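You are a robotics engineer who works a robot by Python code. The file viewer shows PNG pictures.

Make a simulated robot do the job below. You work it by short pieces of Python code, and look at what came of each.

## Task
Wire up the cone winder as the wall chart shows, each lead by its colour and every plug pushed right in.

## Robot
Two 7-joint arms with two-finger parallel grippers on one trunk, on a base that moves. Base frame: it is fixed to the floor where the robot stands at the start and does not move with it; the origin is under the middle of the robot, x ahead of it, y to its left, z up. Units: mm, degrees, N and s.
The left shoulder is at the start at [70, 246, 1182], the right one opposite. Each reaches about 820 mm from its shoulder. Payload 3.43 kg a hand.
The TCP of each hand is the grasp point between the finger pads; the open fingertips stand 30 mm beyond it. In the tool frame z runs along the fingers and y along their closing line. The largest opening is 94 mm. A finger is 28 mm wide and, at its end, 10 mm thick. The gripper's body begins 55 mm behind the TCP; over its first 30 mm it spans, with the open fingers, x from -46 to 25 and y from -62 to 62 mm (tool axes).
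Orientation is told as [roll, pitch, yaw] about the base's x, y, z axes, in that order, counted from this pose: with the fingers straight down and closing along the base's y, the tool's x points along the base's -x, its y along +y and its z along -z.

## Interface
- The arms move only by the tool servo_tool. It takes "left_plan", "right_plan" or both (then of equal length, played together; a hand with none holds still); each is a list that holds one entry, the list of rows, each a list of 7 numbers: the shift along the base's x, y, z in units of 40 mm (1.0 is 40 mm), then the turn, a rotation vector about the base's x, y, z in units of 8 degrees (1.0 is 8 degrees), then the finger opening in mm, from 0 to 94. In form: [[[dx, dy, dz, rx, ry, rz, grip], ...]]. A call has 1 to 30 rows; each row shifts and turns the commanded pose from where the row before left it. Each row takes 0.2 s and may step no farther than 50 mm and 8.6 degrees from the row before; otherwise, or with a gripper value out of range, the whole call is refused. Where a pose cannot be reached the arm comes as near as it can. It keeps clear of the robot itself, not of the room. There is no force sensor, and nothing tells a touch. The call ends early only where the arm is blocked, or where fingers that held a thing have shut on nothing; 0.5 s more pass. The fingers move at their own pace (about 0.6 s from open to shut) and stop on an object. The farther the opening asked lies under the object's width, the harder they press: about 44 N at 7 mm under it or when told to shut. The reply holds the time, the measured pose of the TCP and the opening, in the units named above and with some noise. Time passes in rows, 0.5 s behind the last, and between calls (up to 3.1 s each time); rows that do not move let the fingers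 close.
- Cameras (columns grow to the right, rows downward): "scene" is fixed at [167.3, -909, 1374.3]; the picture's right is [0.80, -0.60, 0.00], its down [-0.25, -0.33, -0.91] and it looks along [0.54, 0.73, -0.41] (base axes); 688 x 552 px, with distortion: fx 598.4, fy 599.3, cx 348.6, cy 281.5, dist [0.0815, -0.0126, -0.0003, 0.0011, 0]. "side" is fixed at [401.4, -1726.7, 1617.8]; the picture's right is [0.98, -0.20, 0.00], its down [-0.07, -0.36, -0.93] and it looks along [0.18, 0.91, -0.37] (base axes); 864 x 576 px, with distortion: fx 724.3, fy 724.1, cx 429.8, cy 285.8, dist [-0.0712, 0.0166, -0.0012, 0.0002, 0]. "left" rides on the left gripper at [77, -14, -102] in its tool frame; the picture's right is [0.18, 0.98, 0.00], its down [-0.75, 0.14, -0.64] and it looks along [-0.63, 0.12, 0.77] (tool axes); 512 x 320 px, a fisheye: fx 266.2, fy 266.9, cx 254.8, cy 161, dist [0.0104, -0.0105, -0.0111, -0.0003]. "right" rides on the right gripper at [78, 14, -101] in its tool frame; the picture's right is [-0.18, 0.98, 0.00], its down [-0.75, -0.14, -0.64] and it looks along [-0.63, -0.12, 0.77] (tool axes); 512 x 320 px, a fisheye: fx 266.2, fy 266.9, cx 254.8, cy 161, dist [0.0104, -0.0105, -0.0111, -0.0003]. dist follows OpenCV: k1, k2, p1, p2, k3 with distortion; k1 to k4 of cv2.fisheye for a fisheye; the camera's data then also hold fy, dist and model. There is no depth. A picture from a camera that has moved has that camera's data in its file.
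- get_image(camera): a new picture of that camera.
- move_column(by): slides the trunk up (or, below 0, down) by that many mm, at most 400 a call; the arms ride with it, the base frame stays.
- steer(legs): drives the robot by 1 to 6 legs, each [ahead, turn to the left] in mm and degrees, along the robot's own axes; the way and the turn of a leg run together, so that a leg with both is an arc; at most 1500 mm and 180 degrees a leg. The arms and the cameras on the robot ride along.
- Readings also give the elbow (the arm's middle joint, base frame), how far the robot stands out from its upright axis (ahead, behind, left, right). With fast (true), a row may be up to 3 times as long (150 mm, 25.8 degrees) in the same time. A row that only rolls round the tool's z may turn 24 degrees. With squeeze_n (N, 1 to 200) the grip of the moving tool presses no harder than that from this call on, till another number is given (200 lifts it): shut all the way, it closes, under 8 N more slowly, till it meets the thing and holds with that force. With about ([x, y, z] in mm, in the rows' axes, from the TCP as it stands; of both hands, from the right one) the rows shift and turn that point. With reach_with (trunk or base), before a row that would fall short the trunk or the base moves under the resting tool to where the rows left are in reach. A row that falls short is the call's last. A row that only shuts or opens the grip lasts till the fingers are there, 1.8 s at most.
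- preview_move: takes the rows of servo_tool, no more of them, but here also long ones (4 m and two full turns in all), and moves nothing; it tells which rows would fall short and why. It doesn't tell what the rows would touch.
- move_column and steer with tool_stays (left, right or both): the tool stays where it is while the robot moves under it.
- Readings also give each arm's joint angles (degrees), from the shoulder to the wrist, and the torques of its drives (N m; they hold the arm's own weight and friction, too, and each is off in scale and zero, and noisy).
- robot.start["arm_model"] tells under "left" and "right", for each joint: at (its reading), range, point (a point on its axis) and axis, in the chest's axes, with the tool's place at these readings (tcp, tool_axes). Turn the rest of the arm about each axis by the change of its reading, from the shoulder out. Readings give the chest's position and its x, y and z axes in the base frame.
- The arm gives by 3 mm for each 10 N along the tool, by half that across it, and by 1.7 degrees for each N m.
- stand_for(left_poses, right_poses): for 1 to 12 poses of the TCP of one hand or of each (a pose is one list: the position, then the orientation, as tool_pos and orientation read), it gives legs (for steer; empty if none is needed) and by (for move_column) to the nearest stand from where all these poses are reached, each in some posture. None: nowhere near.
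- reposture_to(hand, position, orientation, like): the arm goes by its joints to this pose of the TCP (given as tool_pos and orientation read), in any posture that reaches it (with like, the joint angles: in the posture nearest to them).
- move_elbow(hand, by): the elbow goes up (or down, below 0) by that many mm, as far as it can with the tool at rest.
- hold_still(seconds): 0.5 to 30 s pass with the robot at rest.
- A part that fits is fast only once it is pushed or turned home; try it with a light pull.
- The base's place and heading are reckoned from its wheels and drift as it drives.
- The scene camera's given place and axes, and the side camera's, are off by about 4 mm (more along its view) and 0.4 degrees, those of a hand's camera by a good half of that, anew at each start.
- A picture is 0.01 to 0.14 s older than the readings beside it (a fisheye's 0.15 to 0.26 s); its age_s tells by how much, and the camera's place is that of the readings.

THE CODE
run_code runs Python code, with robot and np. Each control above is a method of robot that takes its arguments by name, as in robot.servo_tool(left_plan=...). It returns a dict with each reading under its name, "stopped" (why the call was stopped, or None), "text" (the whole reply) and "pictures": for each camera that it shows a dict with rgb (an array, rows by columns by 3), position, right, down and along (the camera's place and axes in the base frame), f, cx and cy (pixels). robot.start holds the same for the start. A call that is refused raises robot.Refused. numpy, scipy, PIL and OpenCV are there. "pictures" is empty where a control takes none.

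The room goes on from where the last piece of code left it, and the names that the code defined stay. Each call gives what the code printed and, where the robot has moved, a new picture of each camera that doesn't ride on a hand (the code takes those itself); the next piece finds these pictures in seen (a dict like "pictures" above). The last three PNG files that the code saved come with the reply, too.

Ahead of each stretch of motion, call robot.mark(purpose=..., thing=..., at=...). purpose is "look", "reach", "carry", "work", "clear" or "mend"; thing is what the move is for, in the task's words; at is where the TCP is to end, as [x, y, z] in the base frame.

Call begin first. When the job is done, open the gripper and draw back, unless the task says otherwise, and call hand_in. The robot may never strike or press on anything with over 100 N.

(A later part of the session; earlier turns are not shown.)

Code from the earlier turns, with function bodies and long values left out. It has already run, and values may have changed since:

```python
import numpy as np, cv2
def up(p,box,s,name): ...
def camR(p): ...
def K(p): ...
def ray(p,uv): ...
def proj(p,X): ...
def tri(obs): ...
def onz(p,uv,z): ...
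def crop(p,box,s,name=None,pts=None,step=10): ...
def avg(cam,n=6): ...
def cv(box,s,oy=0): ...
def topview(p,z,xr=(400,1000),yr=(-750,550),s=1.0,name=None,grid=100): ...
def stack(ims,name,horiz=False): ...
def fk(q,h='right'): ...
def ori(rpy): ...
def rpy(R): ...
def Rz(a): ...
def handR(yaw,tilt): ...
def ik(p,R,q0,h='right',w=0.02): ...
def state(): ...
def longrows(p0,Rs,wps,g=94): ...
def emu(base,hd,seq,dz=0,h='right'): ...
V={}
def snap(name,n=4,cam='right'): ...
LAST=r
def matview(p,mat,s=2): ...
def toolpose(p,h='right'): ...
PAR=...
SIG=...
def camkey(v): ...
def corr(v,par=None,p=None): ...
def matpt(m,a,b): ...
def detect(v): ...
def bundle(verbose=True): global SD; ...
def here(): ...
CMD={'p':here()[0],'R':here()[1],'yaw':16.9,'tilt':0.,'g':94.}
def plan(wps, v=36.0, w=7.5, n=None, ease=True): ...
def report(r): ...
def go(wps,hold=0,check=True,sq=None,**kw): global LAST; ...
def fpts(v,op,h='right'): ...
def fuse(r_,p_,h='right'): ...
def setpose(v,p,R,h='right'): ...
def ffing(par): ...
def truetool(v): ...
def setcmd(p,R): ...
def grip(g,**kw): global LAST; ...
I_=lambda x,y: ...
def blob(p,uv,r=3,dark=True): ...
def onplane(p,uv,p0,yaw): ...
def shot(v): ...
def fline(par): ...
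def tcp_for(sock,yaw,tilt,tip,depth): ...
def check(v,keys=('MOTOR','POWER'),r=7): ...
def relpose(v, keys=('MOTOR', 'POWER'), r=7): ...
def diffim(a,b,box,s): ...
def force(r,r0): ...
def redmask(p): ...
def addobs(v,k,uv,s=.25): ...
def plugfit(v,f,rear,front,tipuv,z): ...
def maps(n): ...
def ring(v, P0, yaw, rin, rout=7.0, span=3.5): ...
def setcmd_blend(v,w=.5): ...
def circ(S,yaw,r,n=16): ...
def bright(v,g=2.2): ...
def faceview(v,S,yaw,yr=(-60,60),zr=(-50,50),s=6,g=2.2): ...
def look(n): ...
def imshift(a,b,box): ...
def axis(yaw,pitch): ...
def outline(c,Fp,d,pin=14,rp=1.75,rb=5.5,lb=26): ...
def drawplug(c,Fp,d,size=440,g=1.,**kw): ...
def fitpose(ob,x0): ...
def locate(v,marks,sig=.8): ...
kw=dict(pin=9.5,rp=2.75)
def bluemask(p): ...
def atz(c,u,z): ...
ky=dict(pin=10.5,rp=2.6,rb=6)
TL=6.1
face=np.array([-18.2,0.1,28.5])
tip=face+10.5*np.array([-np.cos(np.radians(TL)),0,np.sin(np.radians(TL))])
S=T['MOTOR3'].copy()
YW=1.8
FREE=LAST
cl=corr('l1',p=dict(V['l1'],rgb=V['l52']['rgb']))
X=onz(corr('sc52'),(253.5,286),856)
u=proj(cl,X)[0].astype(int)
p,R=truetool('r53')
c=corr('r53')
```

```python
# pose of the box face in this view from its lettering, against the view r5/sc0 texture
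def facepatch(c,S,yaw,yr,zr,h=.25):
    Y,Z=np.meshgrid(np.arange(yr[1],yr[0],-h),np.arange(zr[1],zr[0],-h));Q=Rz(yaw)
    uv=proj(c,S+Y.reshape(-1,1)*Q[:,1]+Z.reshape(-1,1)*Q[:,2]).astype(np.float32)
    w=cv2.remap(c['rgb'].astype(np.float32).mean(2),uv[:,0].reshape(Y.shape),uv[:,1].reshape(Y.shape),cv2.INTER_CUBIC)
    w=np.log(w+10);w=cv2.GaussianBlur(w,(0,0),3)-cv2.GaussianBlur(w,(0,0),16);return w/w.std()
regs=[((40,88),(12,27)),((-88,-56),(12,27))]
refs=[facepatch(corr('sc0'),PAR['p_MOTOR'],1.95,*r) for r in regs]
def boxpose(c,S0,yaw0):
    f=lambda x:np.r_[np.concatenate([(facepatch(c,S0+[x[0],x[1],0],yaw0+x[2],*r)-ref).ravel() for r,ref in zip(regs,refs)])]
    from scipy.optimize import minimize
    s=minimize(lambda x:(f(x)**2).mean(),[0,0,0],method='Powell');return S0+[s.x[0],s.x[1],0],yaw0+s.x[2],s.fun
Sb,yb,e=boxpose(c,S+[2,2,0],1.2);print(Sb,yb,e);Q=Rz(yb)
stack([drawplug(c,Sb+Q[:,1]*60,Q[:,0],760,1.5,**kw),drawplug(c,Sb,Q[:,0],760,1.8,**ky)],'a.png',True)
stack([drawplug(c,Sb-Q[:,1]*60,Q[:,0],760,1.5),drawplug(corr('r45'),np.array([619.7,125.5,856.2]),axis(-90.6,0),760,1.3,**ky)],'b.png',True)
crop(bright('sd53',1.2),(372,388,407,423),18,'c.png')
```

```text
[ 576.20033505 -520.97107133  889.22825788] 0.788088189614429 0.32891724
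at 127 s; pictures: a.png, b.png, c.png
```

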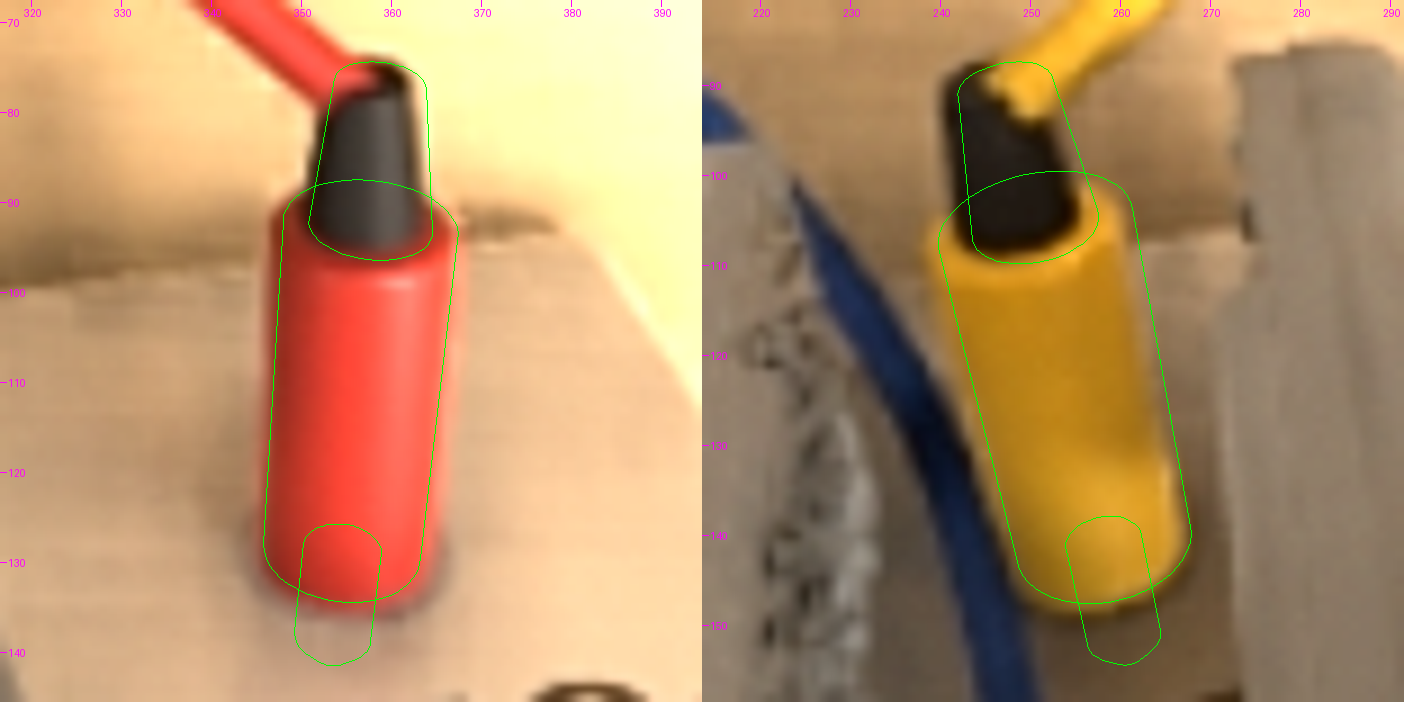

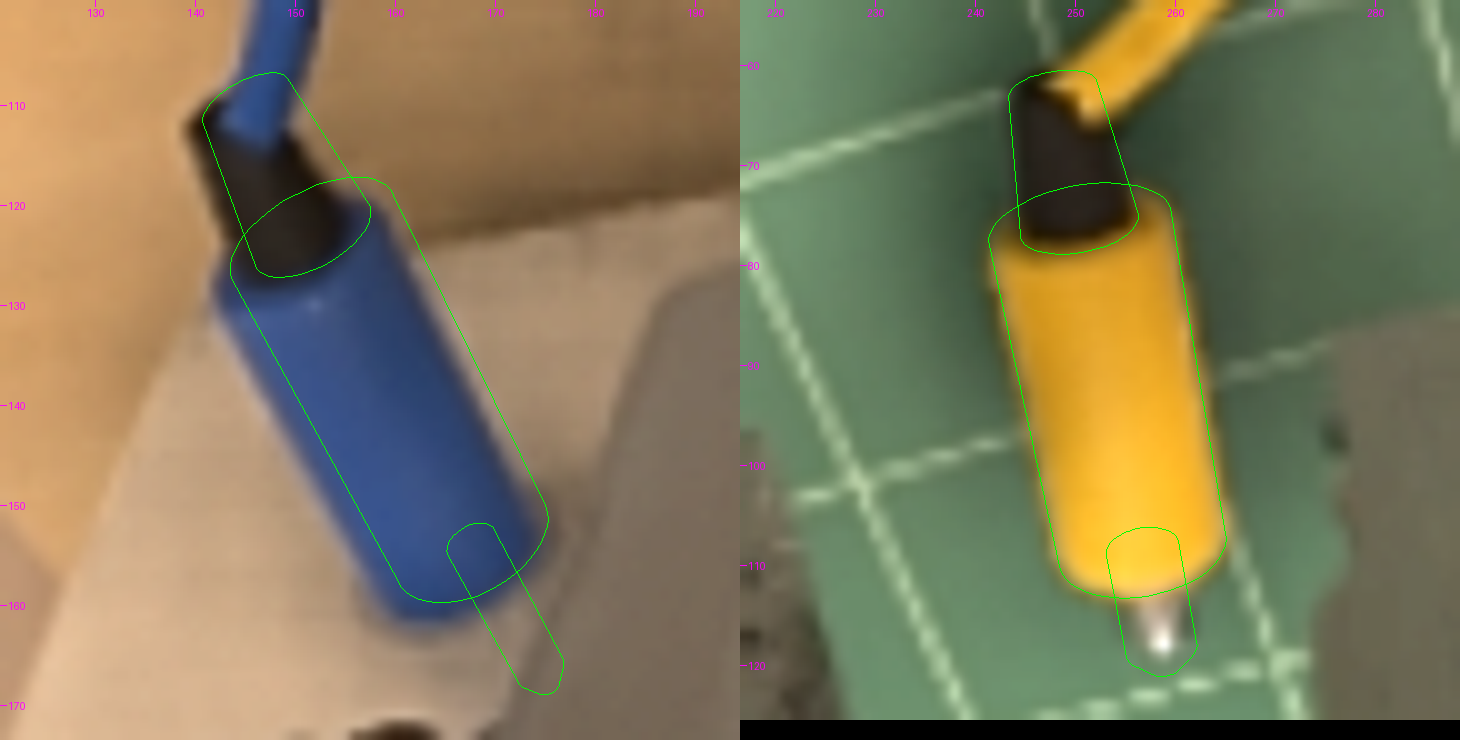

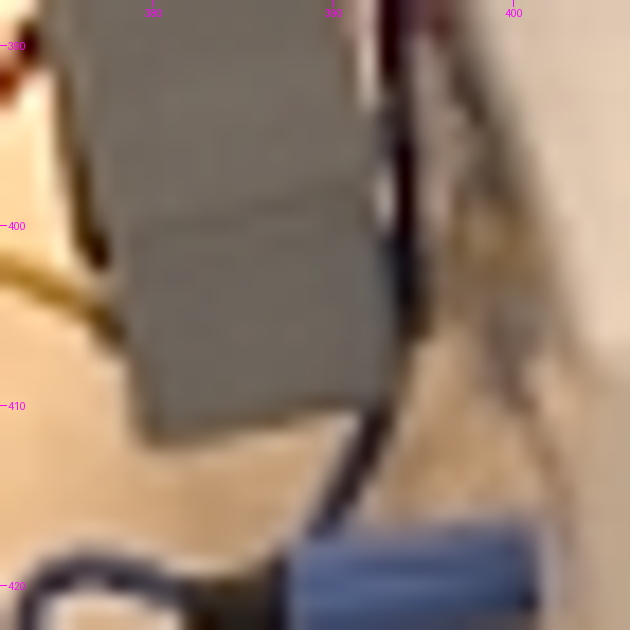

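```python
robot.mark(purpose='work',thing='yellow plug into MOTOR on the speed control',at=[554,-522,914])
p0=CMD['p'].copy();ax=Rz(1.2)[:,0]
go([np.r_[p0+[0,0,-2.5],1.3,TL,16]],n=1,check=False);FREE=LAST
grip(0)
look(54)
p0=CMD['p'].copy()
go([np.r_[p0+ax*8.5+[0,0,-.8],1.3,TL,0]],v=2.5,hold=2);force(LAST,FREE)
look(55)
imshift('r54','r55',(325,135,400,175));imshift('r54','r55',(130,160,185,190));imshift('r54','r55',(240,88,256,114));imshift('sc54','sc55',(478,483,494,503))
stack([crop(bright('r54',1.5),(130,70,400,200),5),crop(bright('r55',1.5),(130,70,400,200),5)],'a.png')
```

```text
t 127.2 stopped None | cmd [ 552.2 -523.7  913.1] 1.3 6.1 | cam [ 554.3 -522.5  913.5] [-0.39 -6.09  1.58] | read [552.7, -521.5, 912.8] [-0.3, -6.1, 1.7] open 16.5
   q [157.1, 38.1, -59.4, 104.6, 23.6, -33.2, -55.6] tau [5.86, -12.25, -0.53, -5.05, 0.07, 0.13, -0.04] elbow [409.8, -360.9, 1373.1] chest [124.4, 18.0, 1181.9] [124.2, 18.4, 16.9]
t 127.8 stopped None | cmd [ 552.2 -523.7  913.1] 1.3 6.1 | cam [ 554.8 -522.   913.1] [-0.31 -6.14  0.96] | read [552.8, -521.7, 912.7] [-0.3, -6.1, 1.1] open 10.6
   q [157.0, 38.1, -59.4, 104.6, 23.8, -33.2, -55.2] tau [6.13, -13.14, -0.28, -4.75, 0.12, 0.05, -0.01] elbow [410.9, -360.8, 1371.8] chest [124.3, 18.0, 1181.9] [124.2, 18.5, 16.9]
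t 129.5 stopped None | cmd [ 560.7 -523.6  912.3] 1.3 6.1 | cam [ 554.3 -523.5  914.3] [-0.16 -5.24  1.2 ] | read [553.1, -521.8, 914.7] [-0.1, -5.2, 1.2] open 10.5
   q [155.4, 38.1, -58.5, 103.3, 23.8, -34.8, -53.8] tau [9.0, -14.95, 3.76, -9.2, 1.23, 1.51, 0.02] elbow [418.4, -360.7, 1367.0] chest [119.4, 17.6, 1181.9] [124.1, 18.4, 16.8]
force by hand (along, left, up) [12.1 -0.5  0.4]
r54 -> r55 px 0.3000000000000007 -1.0999999999999996 q 0.98
r54 -> r55 px -0.09999999999999964 -0.2999999999999998 q 0.99
r54 -> r55 px -0.20000000000000018 0.0 q 1.0
sc54 -> sc55 px 0.0 0.0 q 1.0
at 130 s; pictures: scene, side, a.png
```

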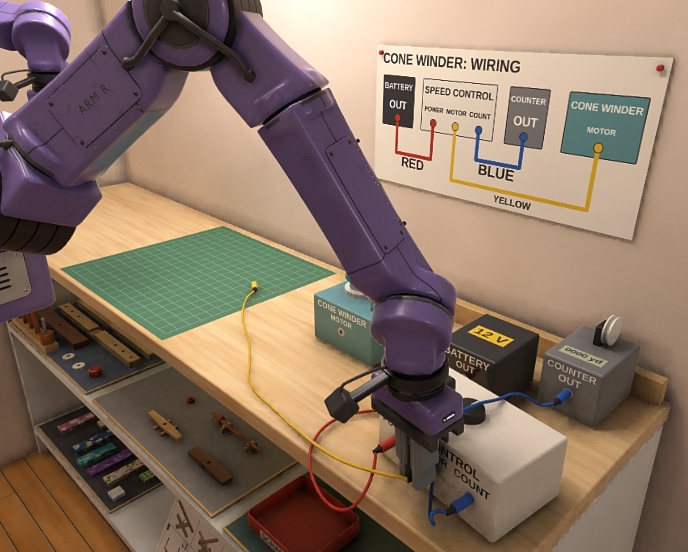

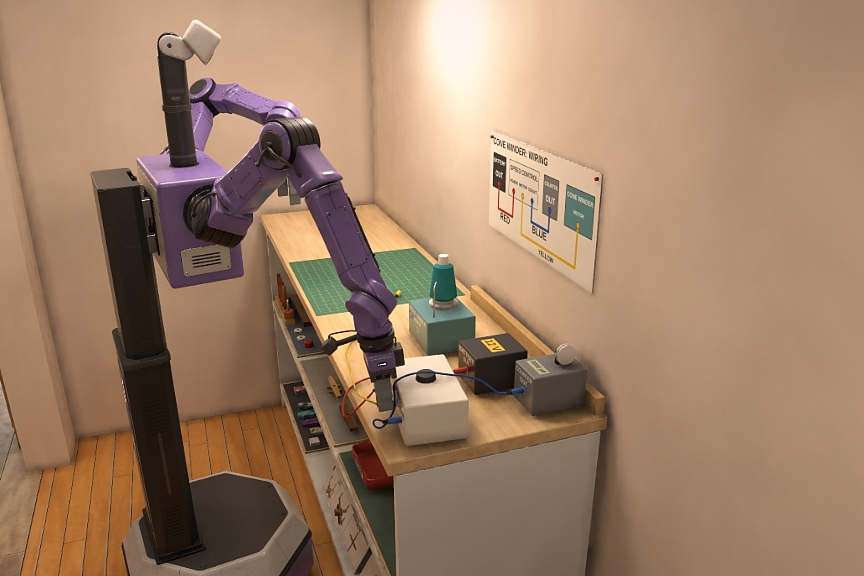

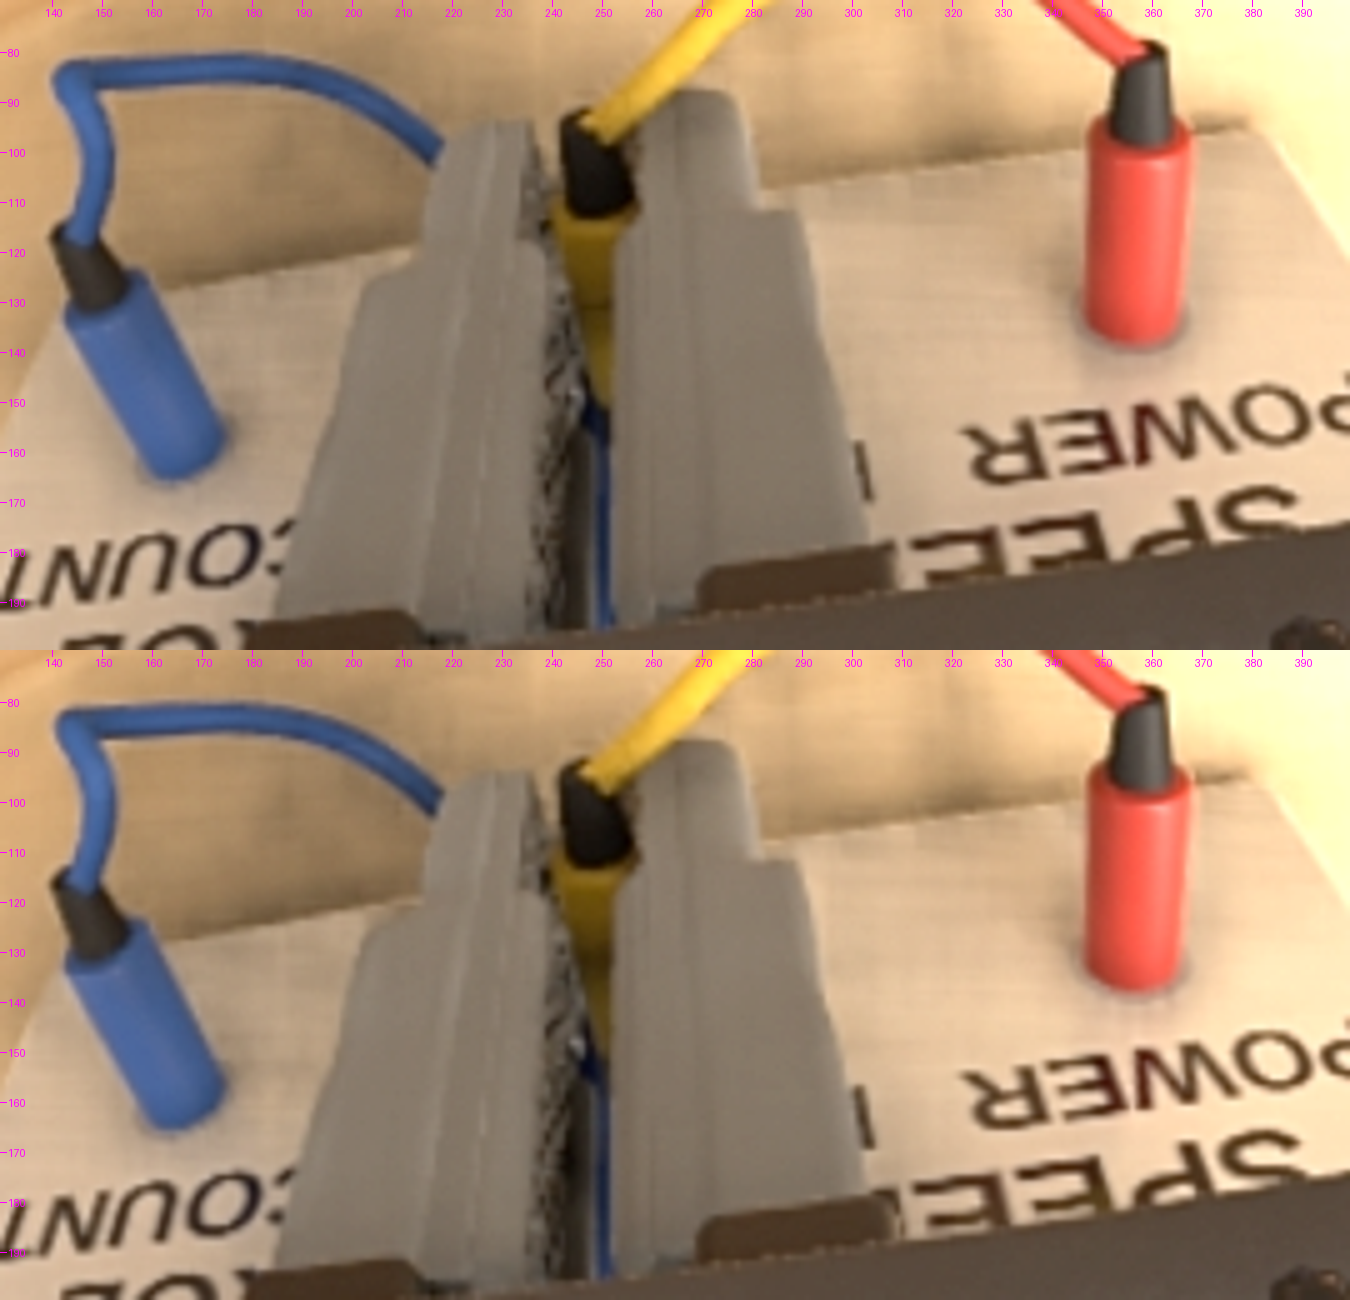

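```python
go([np.r_[p0+ax*11.5+[0,0,-1.4],1.3,TL,0]],v=2.5,hold=2);force(LAST,FREE)
look(56)
imshift('r55','r56',(325,135,400,175));imshift('r55','r56',(130,160,185,190));imshift('r55','r56',(240,88,256,114));imshift('sc55','sc56',(478,483,494,503))
imshift('r54','r56',(340,120,372,145));imshift('r54','r56',(152,148,180,170))
crop(bright('r56',1.5),(130,70,400,200),5,'a.png')
```

```text
t 130.5 stopped None | cmd [ 563.7 -523.5  911.7] 1.3 6.1 | cam [ 561.4 -522.9  913.8] [-0.13 -5.48  1.16] | read [558.8, -522.0, 913.8] [-0.1, -5.4, 1.3] open 10.5
   q [155.0, 38.3, -57.9, 102.6, 23.9, -35.0, -53.4] tau [8.91, -13.79, 2.47, -7.69, 0.86, 1.14, -0.06] elbow [414.7, -358.9, 1365.2] chest [121.8, 18.7, 1181.8] [124.3, 18.5, 16.9]
force by hand (along, left, up) [ 8.6 -0.4 -0.2]
r55 -> r56 px 0.3000000000000007 0.40000000000000036 q 0.98
r55 -> r56 px -0.09999999999999964 0.40000000000000036 q 0.99
r55 -> r56 px 0.09999999999999964 -0.2999999999999998 q 0.97
sc55 -> sc56 px 4.0 -2.5999999999999996 q 0.99
r54 -> r56 px 0.3000000000000007 -0.20000000000000018 q 1.0
r54 -> r56 px 0.09999999999999964 0.3000000000000007 q 1.0
at 131 s; pictures: scene, side, a.png
```

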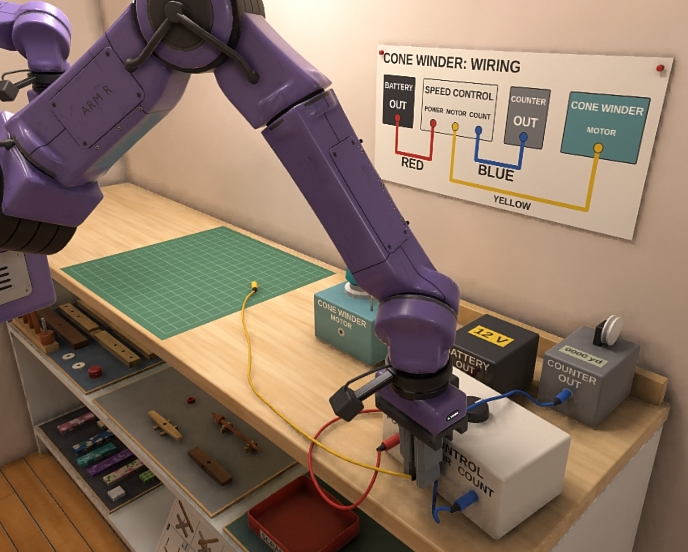

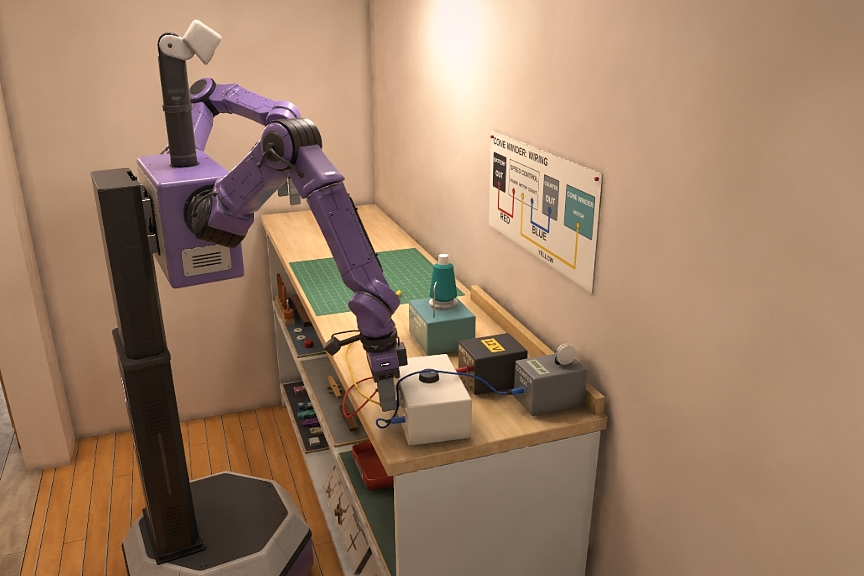

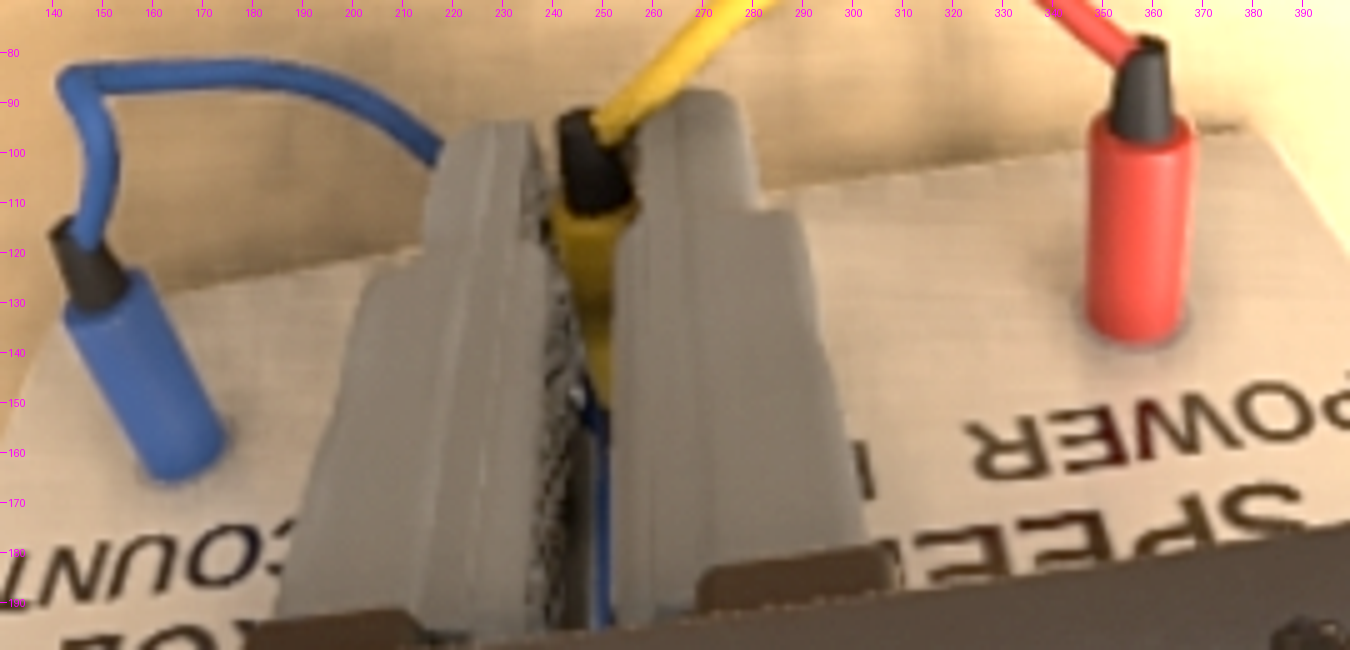

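```python
robot.mark(purpose='clear',thing='yellow plug in MOTOR',at=[550,-522,975])
go([np.r_[p0+ax*5.5,1.3,TL,24]],n=1,check=False,hold=1)
shot('r57')
X=np.array([682.8,110.3,856.2]);g=X-Rz(64)[:,0]*9
robot.mark(purpose='reach',thing='yellow lead, second plug',at=[float(g[0]),float(g[1]),882.])
go([(551,-523,975,1.3,TL,24),(560,-380,1015,12,7,30),(600,-90,1000,45,8,30),(g[0]-8,g[1]-22,945,62,8,30),(g[0],g[1],920,64,8,30)],hold=3)
look(58);print(detect('r58'));PAR['v_r58']=np.zeros(6);SIG['v_r58']=np.array([.6,.6,.6,.1,.1,.1]);bundle(False);print(PAR['v_r58'],PAR['mat'],PAR['cam_r'])
crop(V['r58'],(180,30,320,130),10,'b.png')
stack([crop(V['sc58'],(365,385,505,535),6),crop(V['sd58'],(430,345,500,400),8)],'c.png',True)
```

```text
t 131.5 stopped None | cmd [ 557.7 -523.6  913.1] 1.3 6.1 | cam [ 557.9 -522.7  914.1] [-0.   -6.18  1.26] | read [557.5, -522.3, 914.8] [0.0, -6.1, 1.4] open 24.5
   q [156.6, 38.4, -58.9, 103.6, 23.8, -34.0, -54.7] tau [6.83, -12.6, -0.76, -5.09, 0.06, 0.0, -0.04] elbow [412.6, -361.2, 1367.7] chest [123.2, 17.9, 1182.1] [124.3, 18.5, 16.9]
t 136.9 stopped None | cmd [678.9 102.2 920. ] 64.0 8.0 | cam [678.3 103.4 919.5] [ 0.12 -7.67 64.  ] | read [678.4, 103.1, 920.2] [0.1, -7.7, 64.0] open 30.3
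   q [129.5, -13.3, 11.5, 86.1, 16.3, -41.4, -23.4] tau [16.36, 3.21, -0.18, -5.83, 0.09, 0.2, -0.07] elbow [464.6, -60.1, 1336.1] chest [123.7, 17.0, 1180.7] [124.2, 18.5, 16.9]
80
[ 0.21131015  0.06233358 -0.57620103  0.05216145  0.03002012  0.00267357] [467.37165417  35.31394795   8.16094756 850.31998718  24.14526978
  25.31695546] [ 2.61893129  4.49030188  2.48401522 -0.10490487  0.0480413   0.14418328]
at 137 s; pictures: scene, side, b.png, c.png
```

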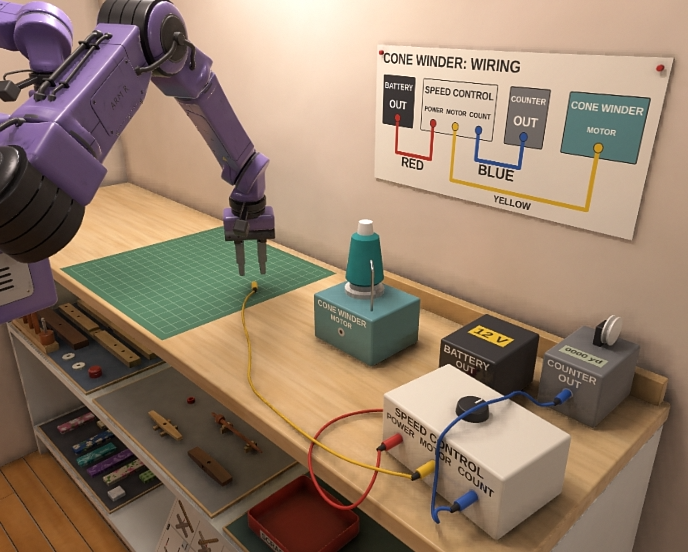

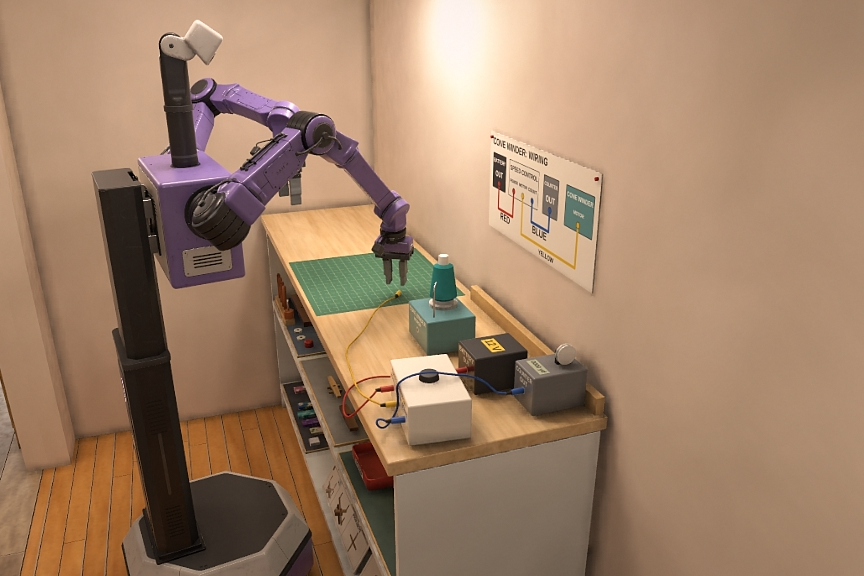

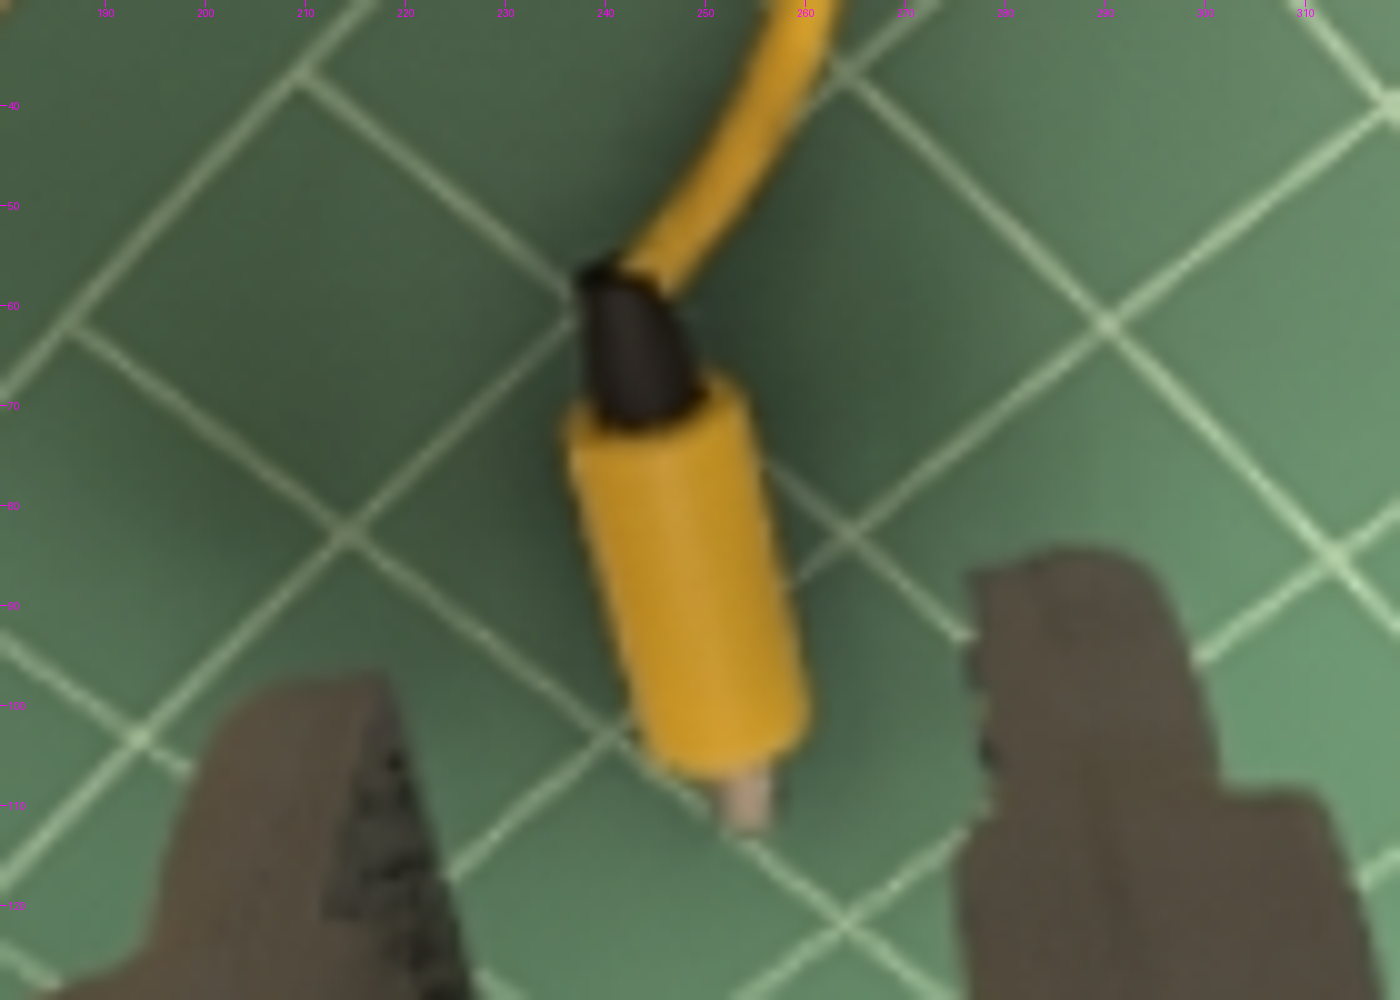

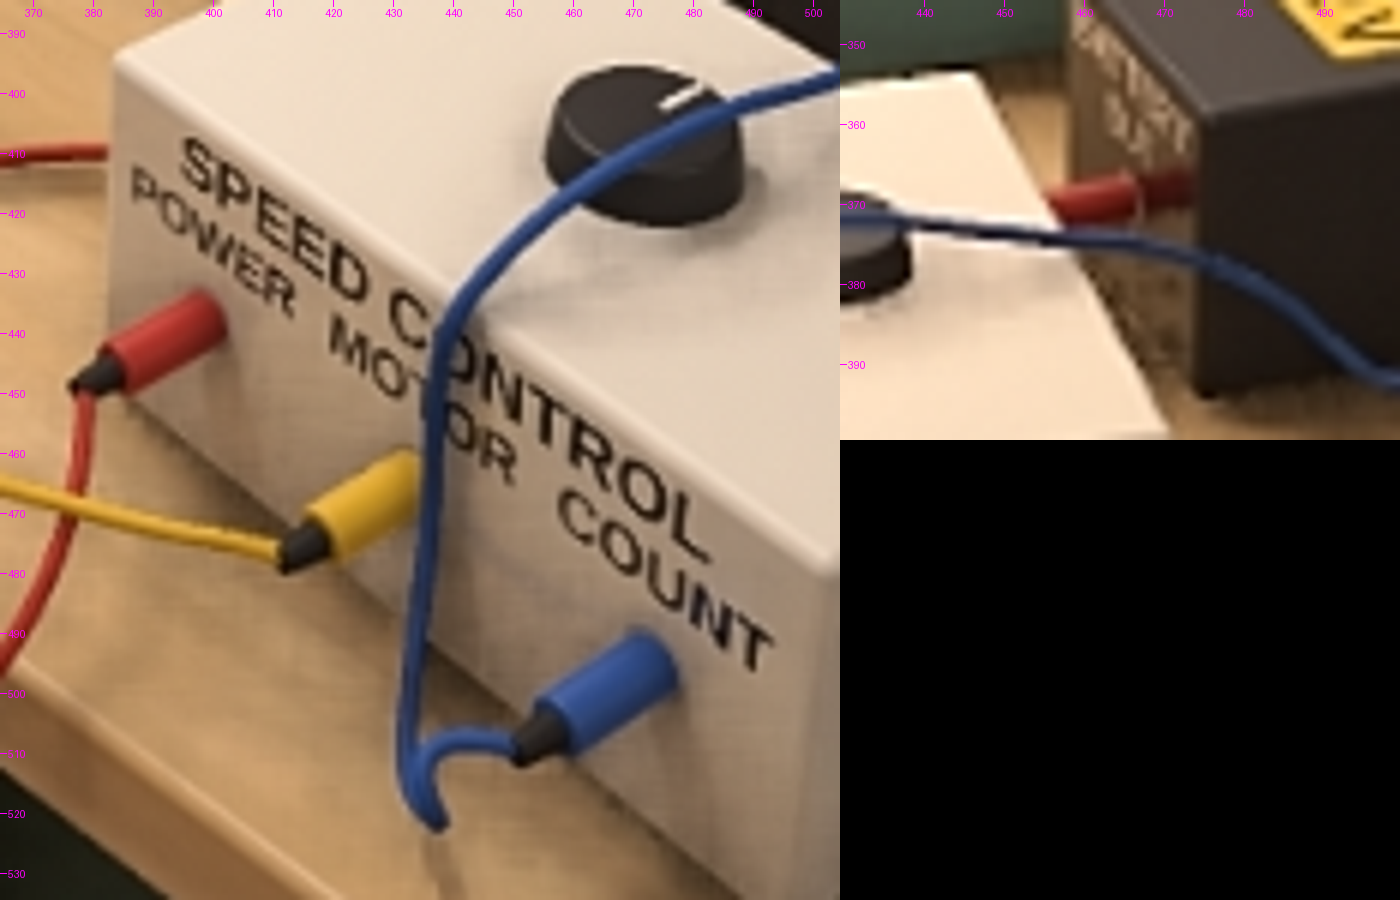

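```python
c=corr('sc58');refs=[facepatch(corr('sc0'),PAR['p_MOTOR'],1.95,*r) for r in regs]
Sb,yb,e=boxpose(c,np.r_[582,-522,PAR['p_MOTOR'][2]],1.0);print(Sb,yb,e);Q=Rz(yb)
stack([drawplug(c,Sb+Q[:,1]*60,Q[:,0],520,1.3,**kw),drawplug(c,Sb,Q[:,0],520,1.3,**ky),drawplug(c,Sb-Q[:,1]*60,Q[:,0],520,1.3)],'a.png',True)
G=cv((180,30),10);S1=cv((238,272),15)
Ff,yw,tp=plugfit('r58',G,((564,440),(743,398)),((643,745),(813,712)),(750,843),PAR['mat'][3]+6)
x=fitpose([(corr('r58'),10.5,G(750,843),.6),(corr('r58'),0,G(728,730),.5),(corr('r58'),-26,G(653,417),.5),(corr('sc52'),0,S1(240,177),.4),(corr('sc52'),-26,S1(254,262),.4)],[690,122,856,64,0])
stack([drawplug(c,Ff,axis(yw,0),480,**ky) for c in (corr('r58'),corr('sc58'),corr('sd58'))],'b.png',True)
print(truetool('r58')[0],PAR['p_w_sock'],PAR['p_w_ftl'],PAR['p_w_ftr'],PAR['p_w_top'])
```

```text
[ 582.50303403 -522.03355576  889.36898831] 1.2059728906587792 0.11433909
dia 12.1 [678.2  98.  856.3]
dia 12.4 [689.25 120.95 856.3 ]
len 25.5 pin 10.3 yaw 64.3 63.8
[ 6.897e+02  1.215e+02  8.556e+02  6.400e+01 -2.000e-01] [ 0.6  0.3 -0.2  0.1  0.  -0.3  0.8  0.7 -0.2 -0.6]
[678.21461603 102.97597327 920.57414733] [ 680.19568683 -200.47059135  889.66994557] [ 673.21493169 -131.58774615  935.12091302] [ 691.22485783 -267.59480456  934.50355907] [ 747.88062086 -176.51707328 1060.88157523]
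at 137 s; pictures: a.png, b.png
```

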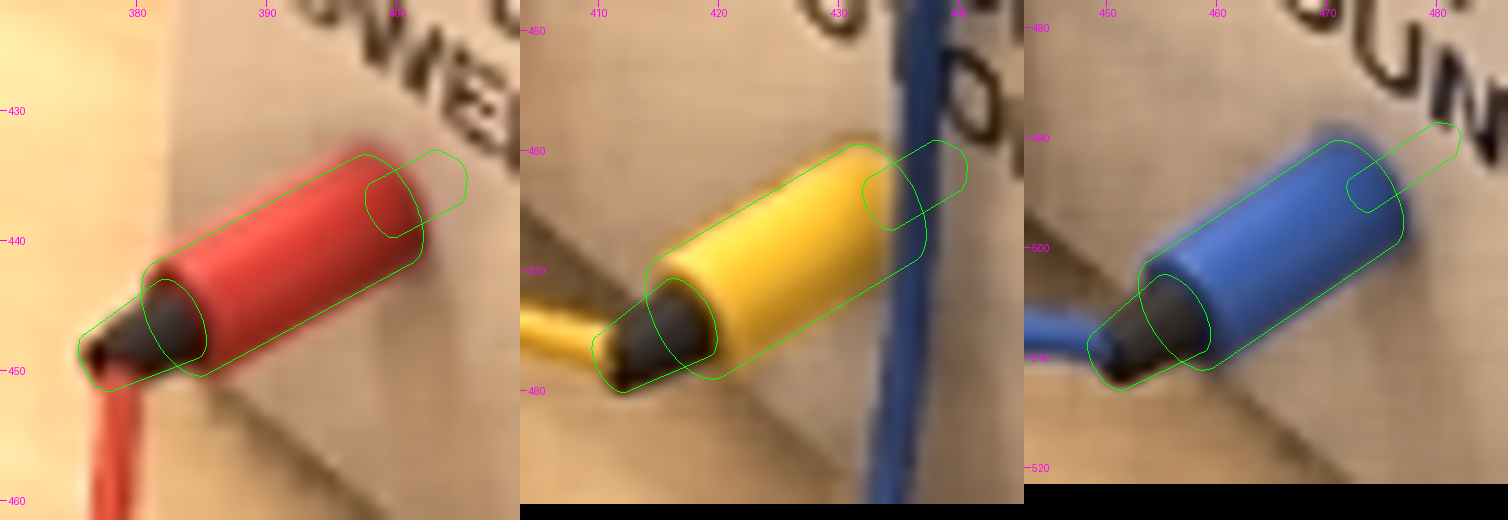

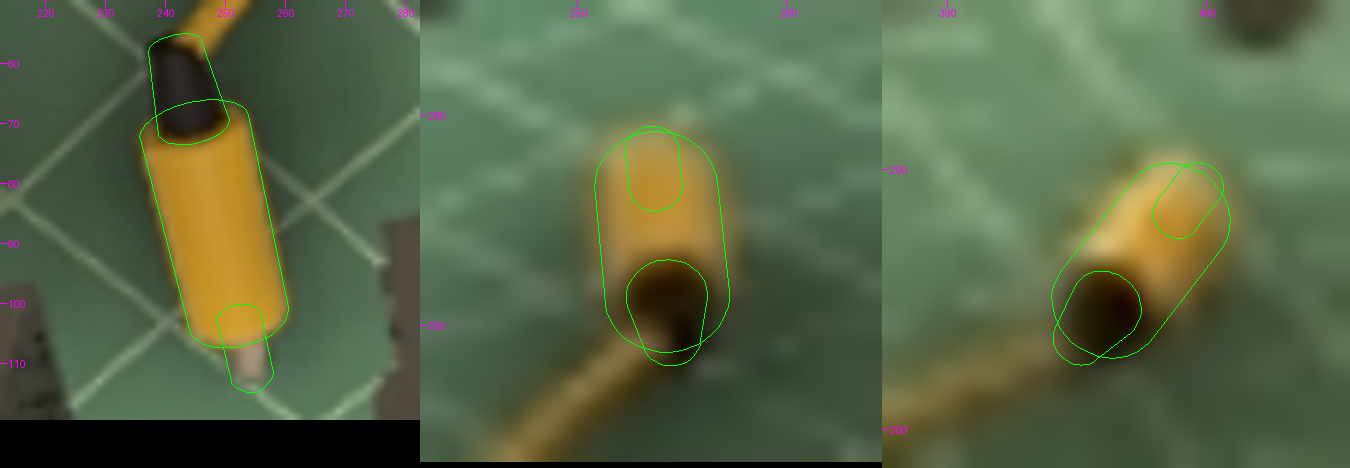

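```python
setcmd(*truetool('r58'))
Ff=np.array([689.5,121.3,855.8]);yw=64.;g=Ff-Rz(yw)[:,0]*21.6;TL=7.5
robot.mark(purpose='reach',thing='yellow lead, second plug',at=[float(g[0]),float(g[1]),882.])
go([(g[0],g[1],881.9,yw,TL,30)],v=16)
grip(0)
look(59);print(detect('r59'));PAR['v_r59']=np.zeros(6);SIG['v_r59']=np.array([.6,.6,.6,.1,.1,.1]);bundle(False)
p,R=truetool('r59');face=R.T@(Ff-p);print(p,rpy(R),'face in tool',face,R.T@axis(yw,0),PAR['mat'][3])
ky=dict(pin=10.,rp=2.6,rb=5.6);f0=face.copy();f0[1]=0
stack([drawplug(corr('r59'),p+R@f0,axis(yw,0),800,1.8,**ky),drawplug(corr('sc59'),p+R@f0,axis(yw,0),600,1.2,**ky)],'a.png',True)
```

```text
t 138.3 stopped None | cmd [680.  101.9 881.9] 64.0 7.5 | cam [679.4 102.7 881.4] [ 5.000e-02 -7.690e+00  6.396e+01] | read [677.4, 102.9, 882.2] [0.1, -7.7, 64.0] open 30.3
   q [123.8, -13.8, 10.4, 83.8, 15.0, -37.6, -24.7] tau [15.9, 2.48, -0.25, -5.81, -0.02, 0.18, -0.05] elbow [477.3, -55.4, 1313.9] chest [123.9, 16.9, 1180.8] [124.2, 18.5, 16.9]
t 138.9 stopped None | cmd [680.  101.9 881.9] 64.0 7.5 | cam [679.4 102.8 881.2] [ 4.000e-02 -7.680e+00  6.396e+01] | read [677.5, 103.0, 882.0] [0.1, -7.7, 64.0] open 10.6
   q [123.7, -13.9, 10.3, 83.7, 15.0, -37.6, -24.7] tau [16.01, 2.63, -0.11, -6.04, 0.05, 0.13, -0.03] elbow [477.3, -55.4, 1313.9] chest [123.8, 16.9, 1180.7] [124.2, 18.5, 16.9]
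64
[679.30752776 102.77662807 882.12169008] [ 3.77200228e-02 -7.76068734e+00  6.40093079e+01] face in tool [-17.36883071  -1.06329894  28.9314065 ] [-9.90840713e-01 -2.51352114e-04  1.35035615e-01] 850.2224693292026
at 139 s; pictures: scene, side, a.png
```

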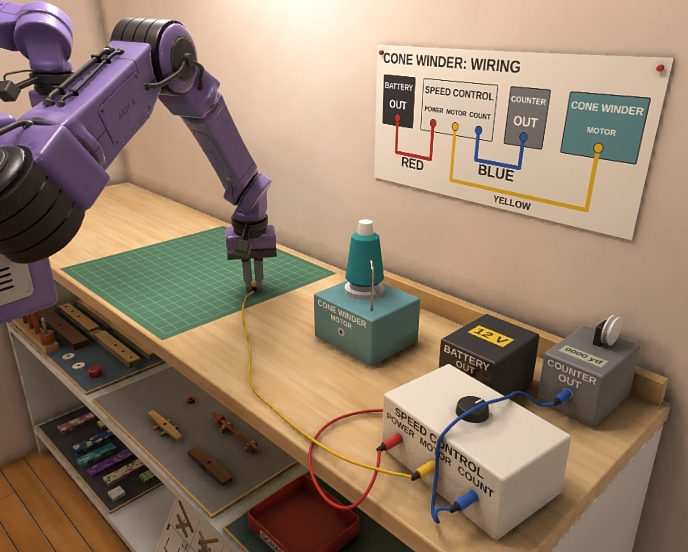

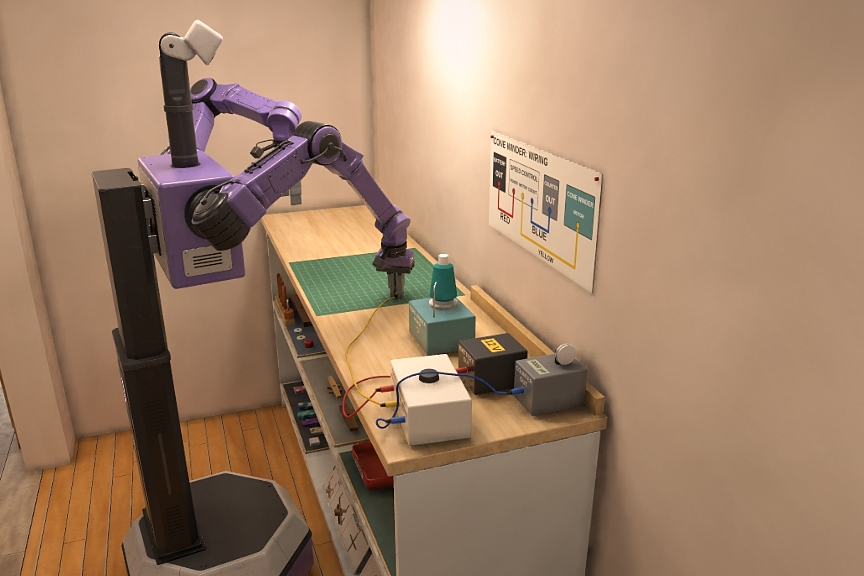

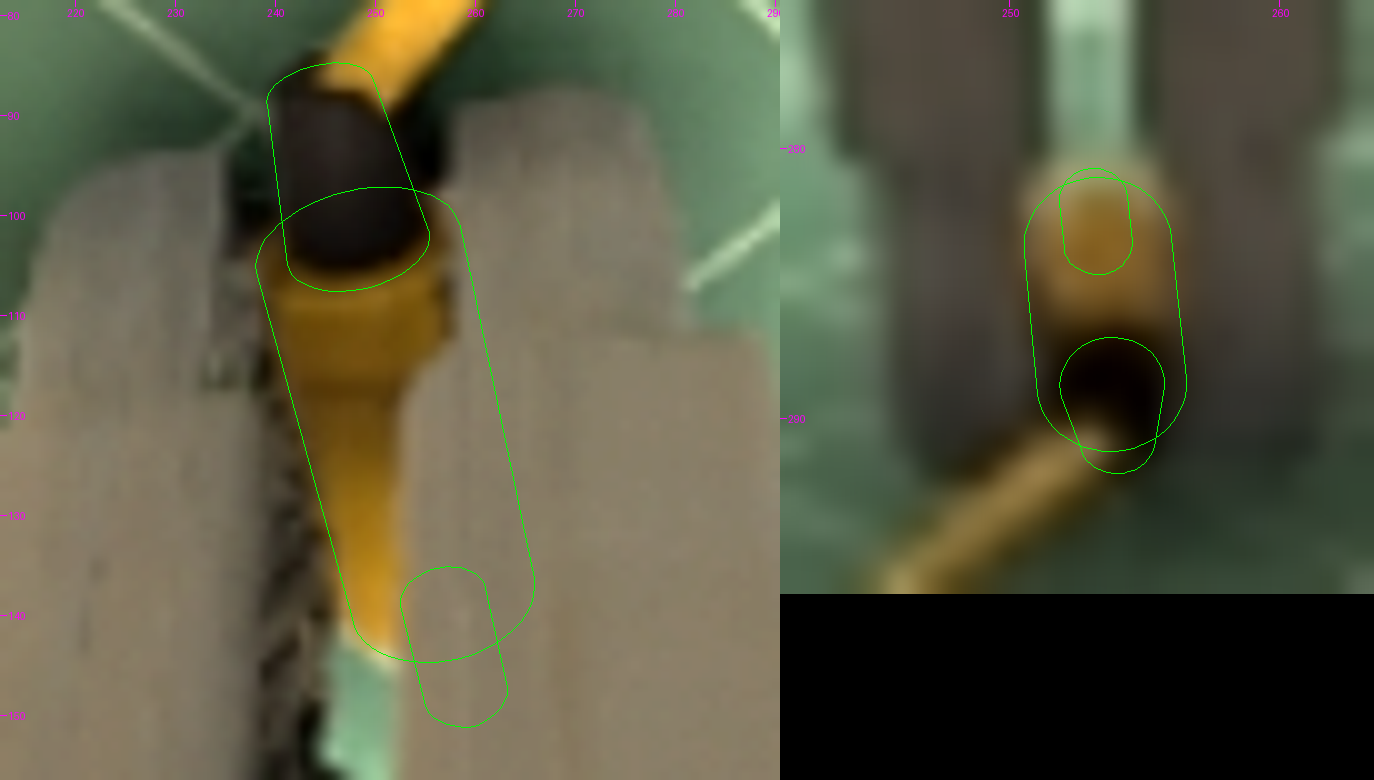

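```python
print(CMD)
print(truetool('r59'))
print(PAR['p_w_sock'])
from PIL import Image
Image.fromarray(V['sc59']['rgb']).resize((1376,1104)).save('a.png')
Image.fromarray(V['r59']['rgb']).resize((1024,640)).save('b.png')
```

```text
{'p': array([680.03118323, 101.8860486 , 881.9       ]), 'R': array([[-4.34620821e-01, -8.98794046e-01,  5.72189166e-02],
       [-8.91104739e-01,  4.38371147e-01,  1.17316164e-01],
       [-1.30526192e-01, -6.93889390e-18, -9.91444861e-01]]), 'yaw': np.float64(64.0), 'tilt': np.float64(7.5), 'g': 0}
(array([679.30752776, 102.77662807, 882.12169008]), array([[-4.34211305e-01, -8.98904012e-01,  5.85842900e-02],
       [-8.90632296e-01,  4.38145126e-01,  1.21667420e-01],
       [-1.35035753e-01,  6.52308641e-04, -9.90840512e-01]]))
[ 680.19815591 -200.45697452  889.59952113]
at 139 s; pictures: a.png, b.png
```

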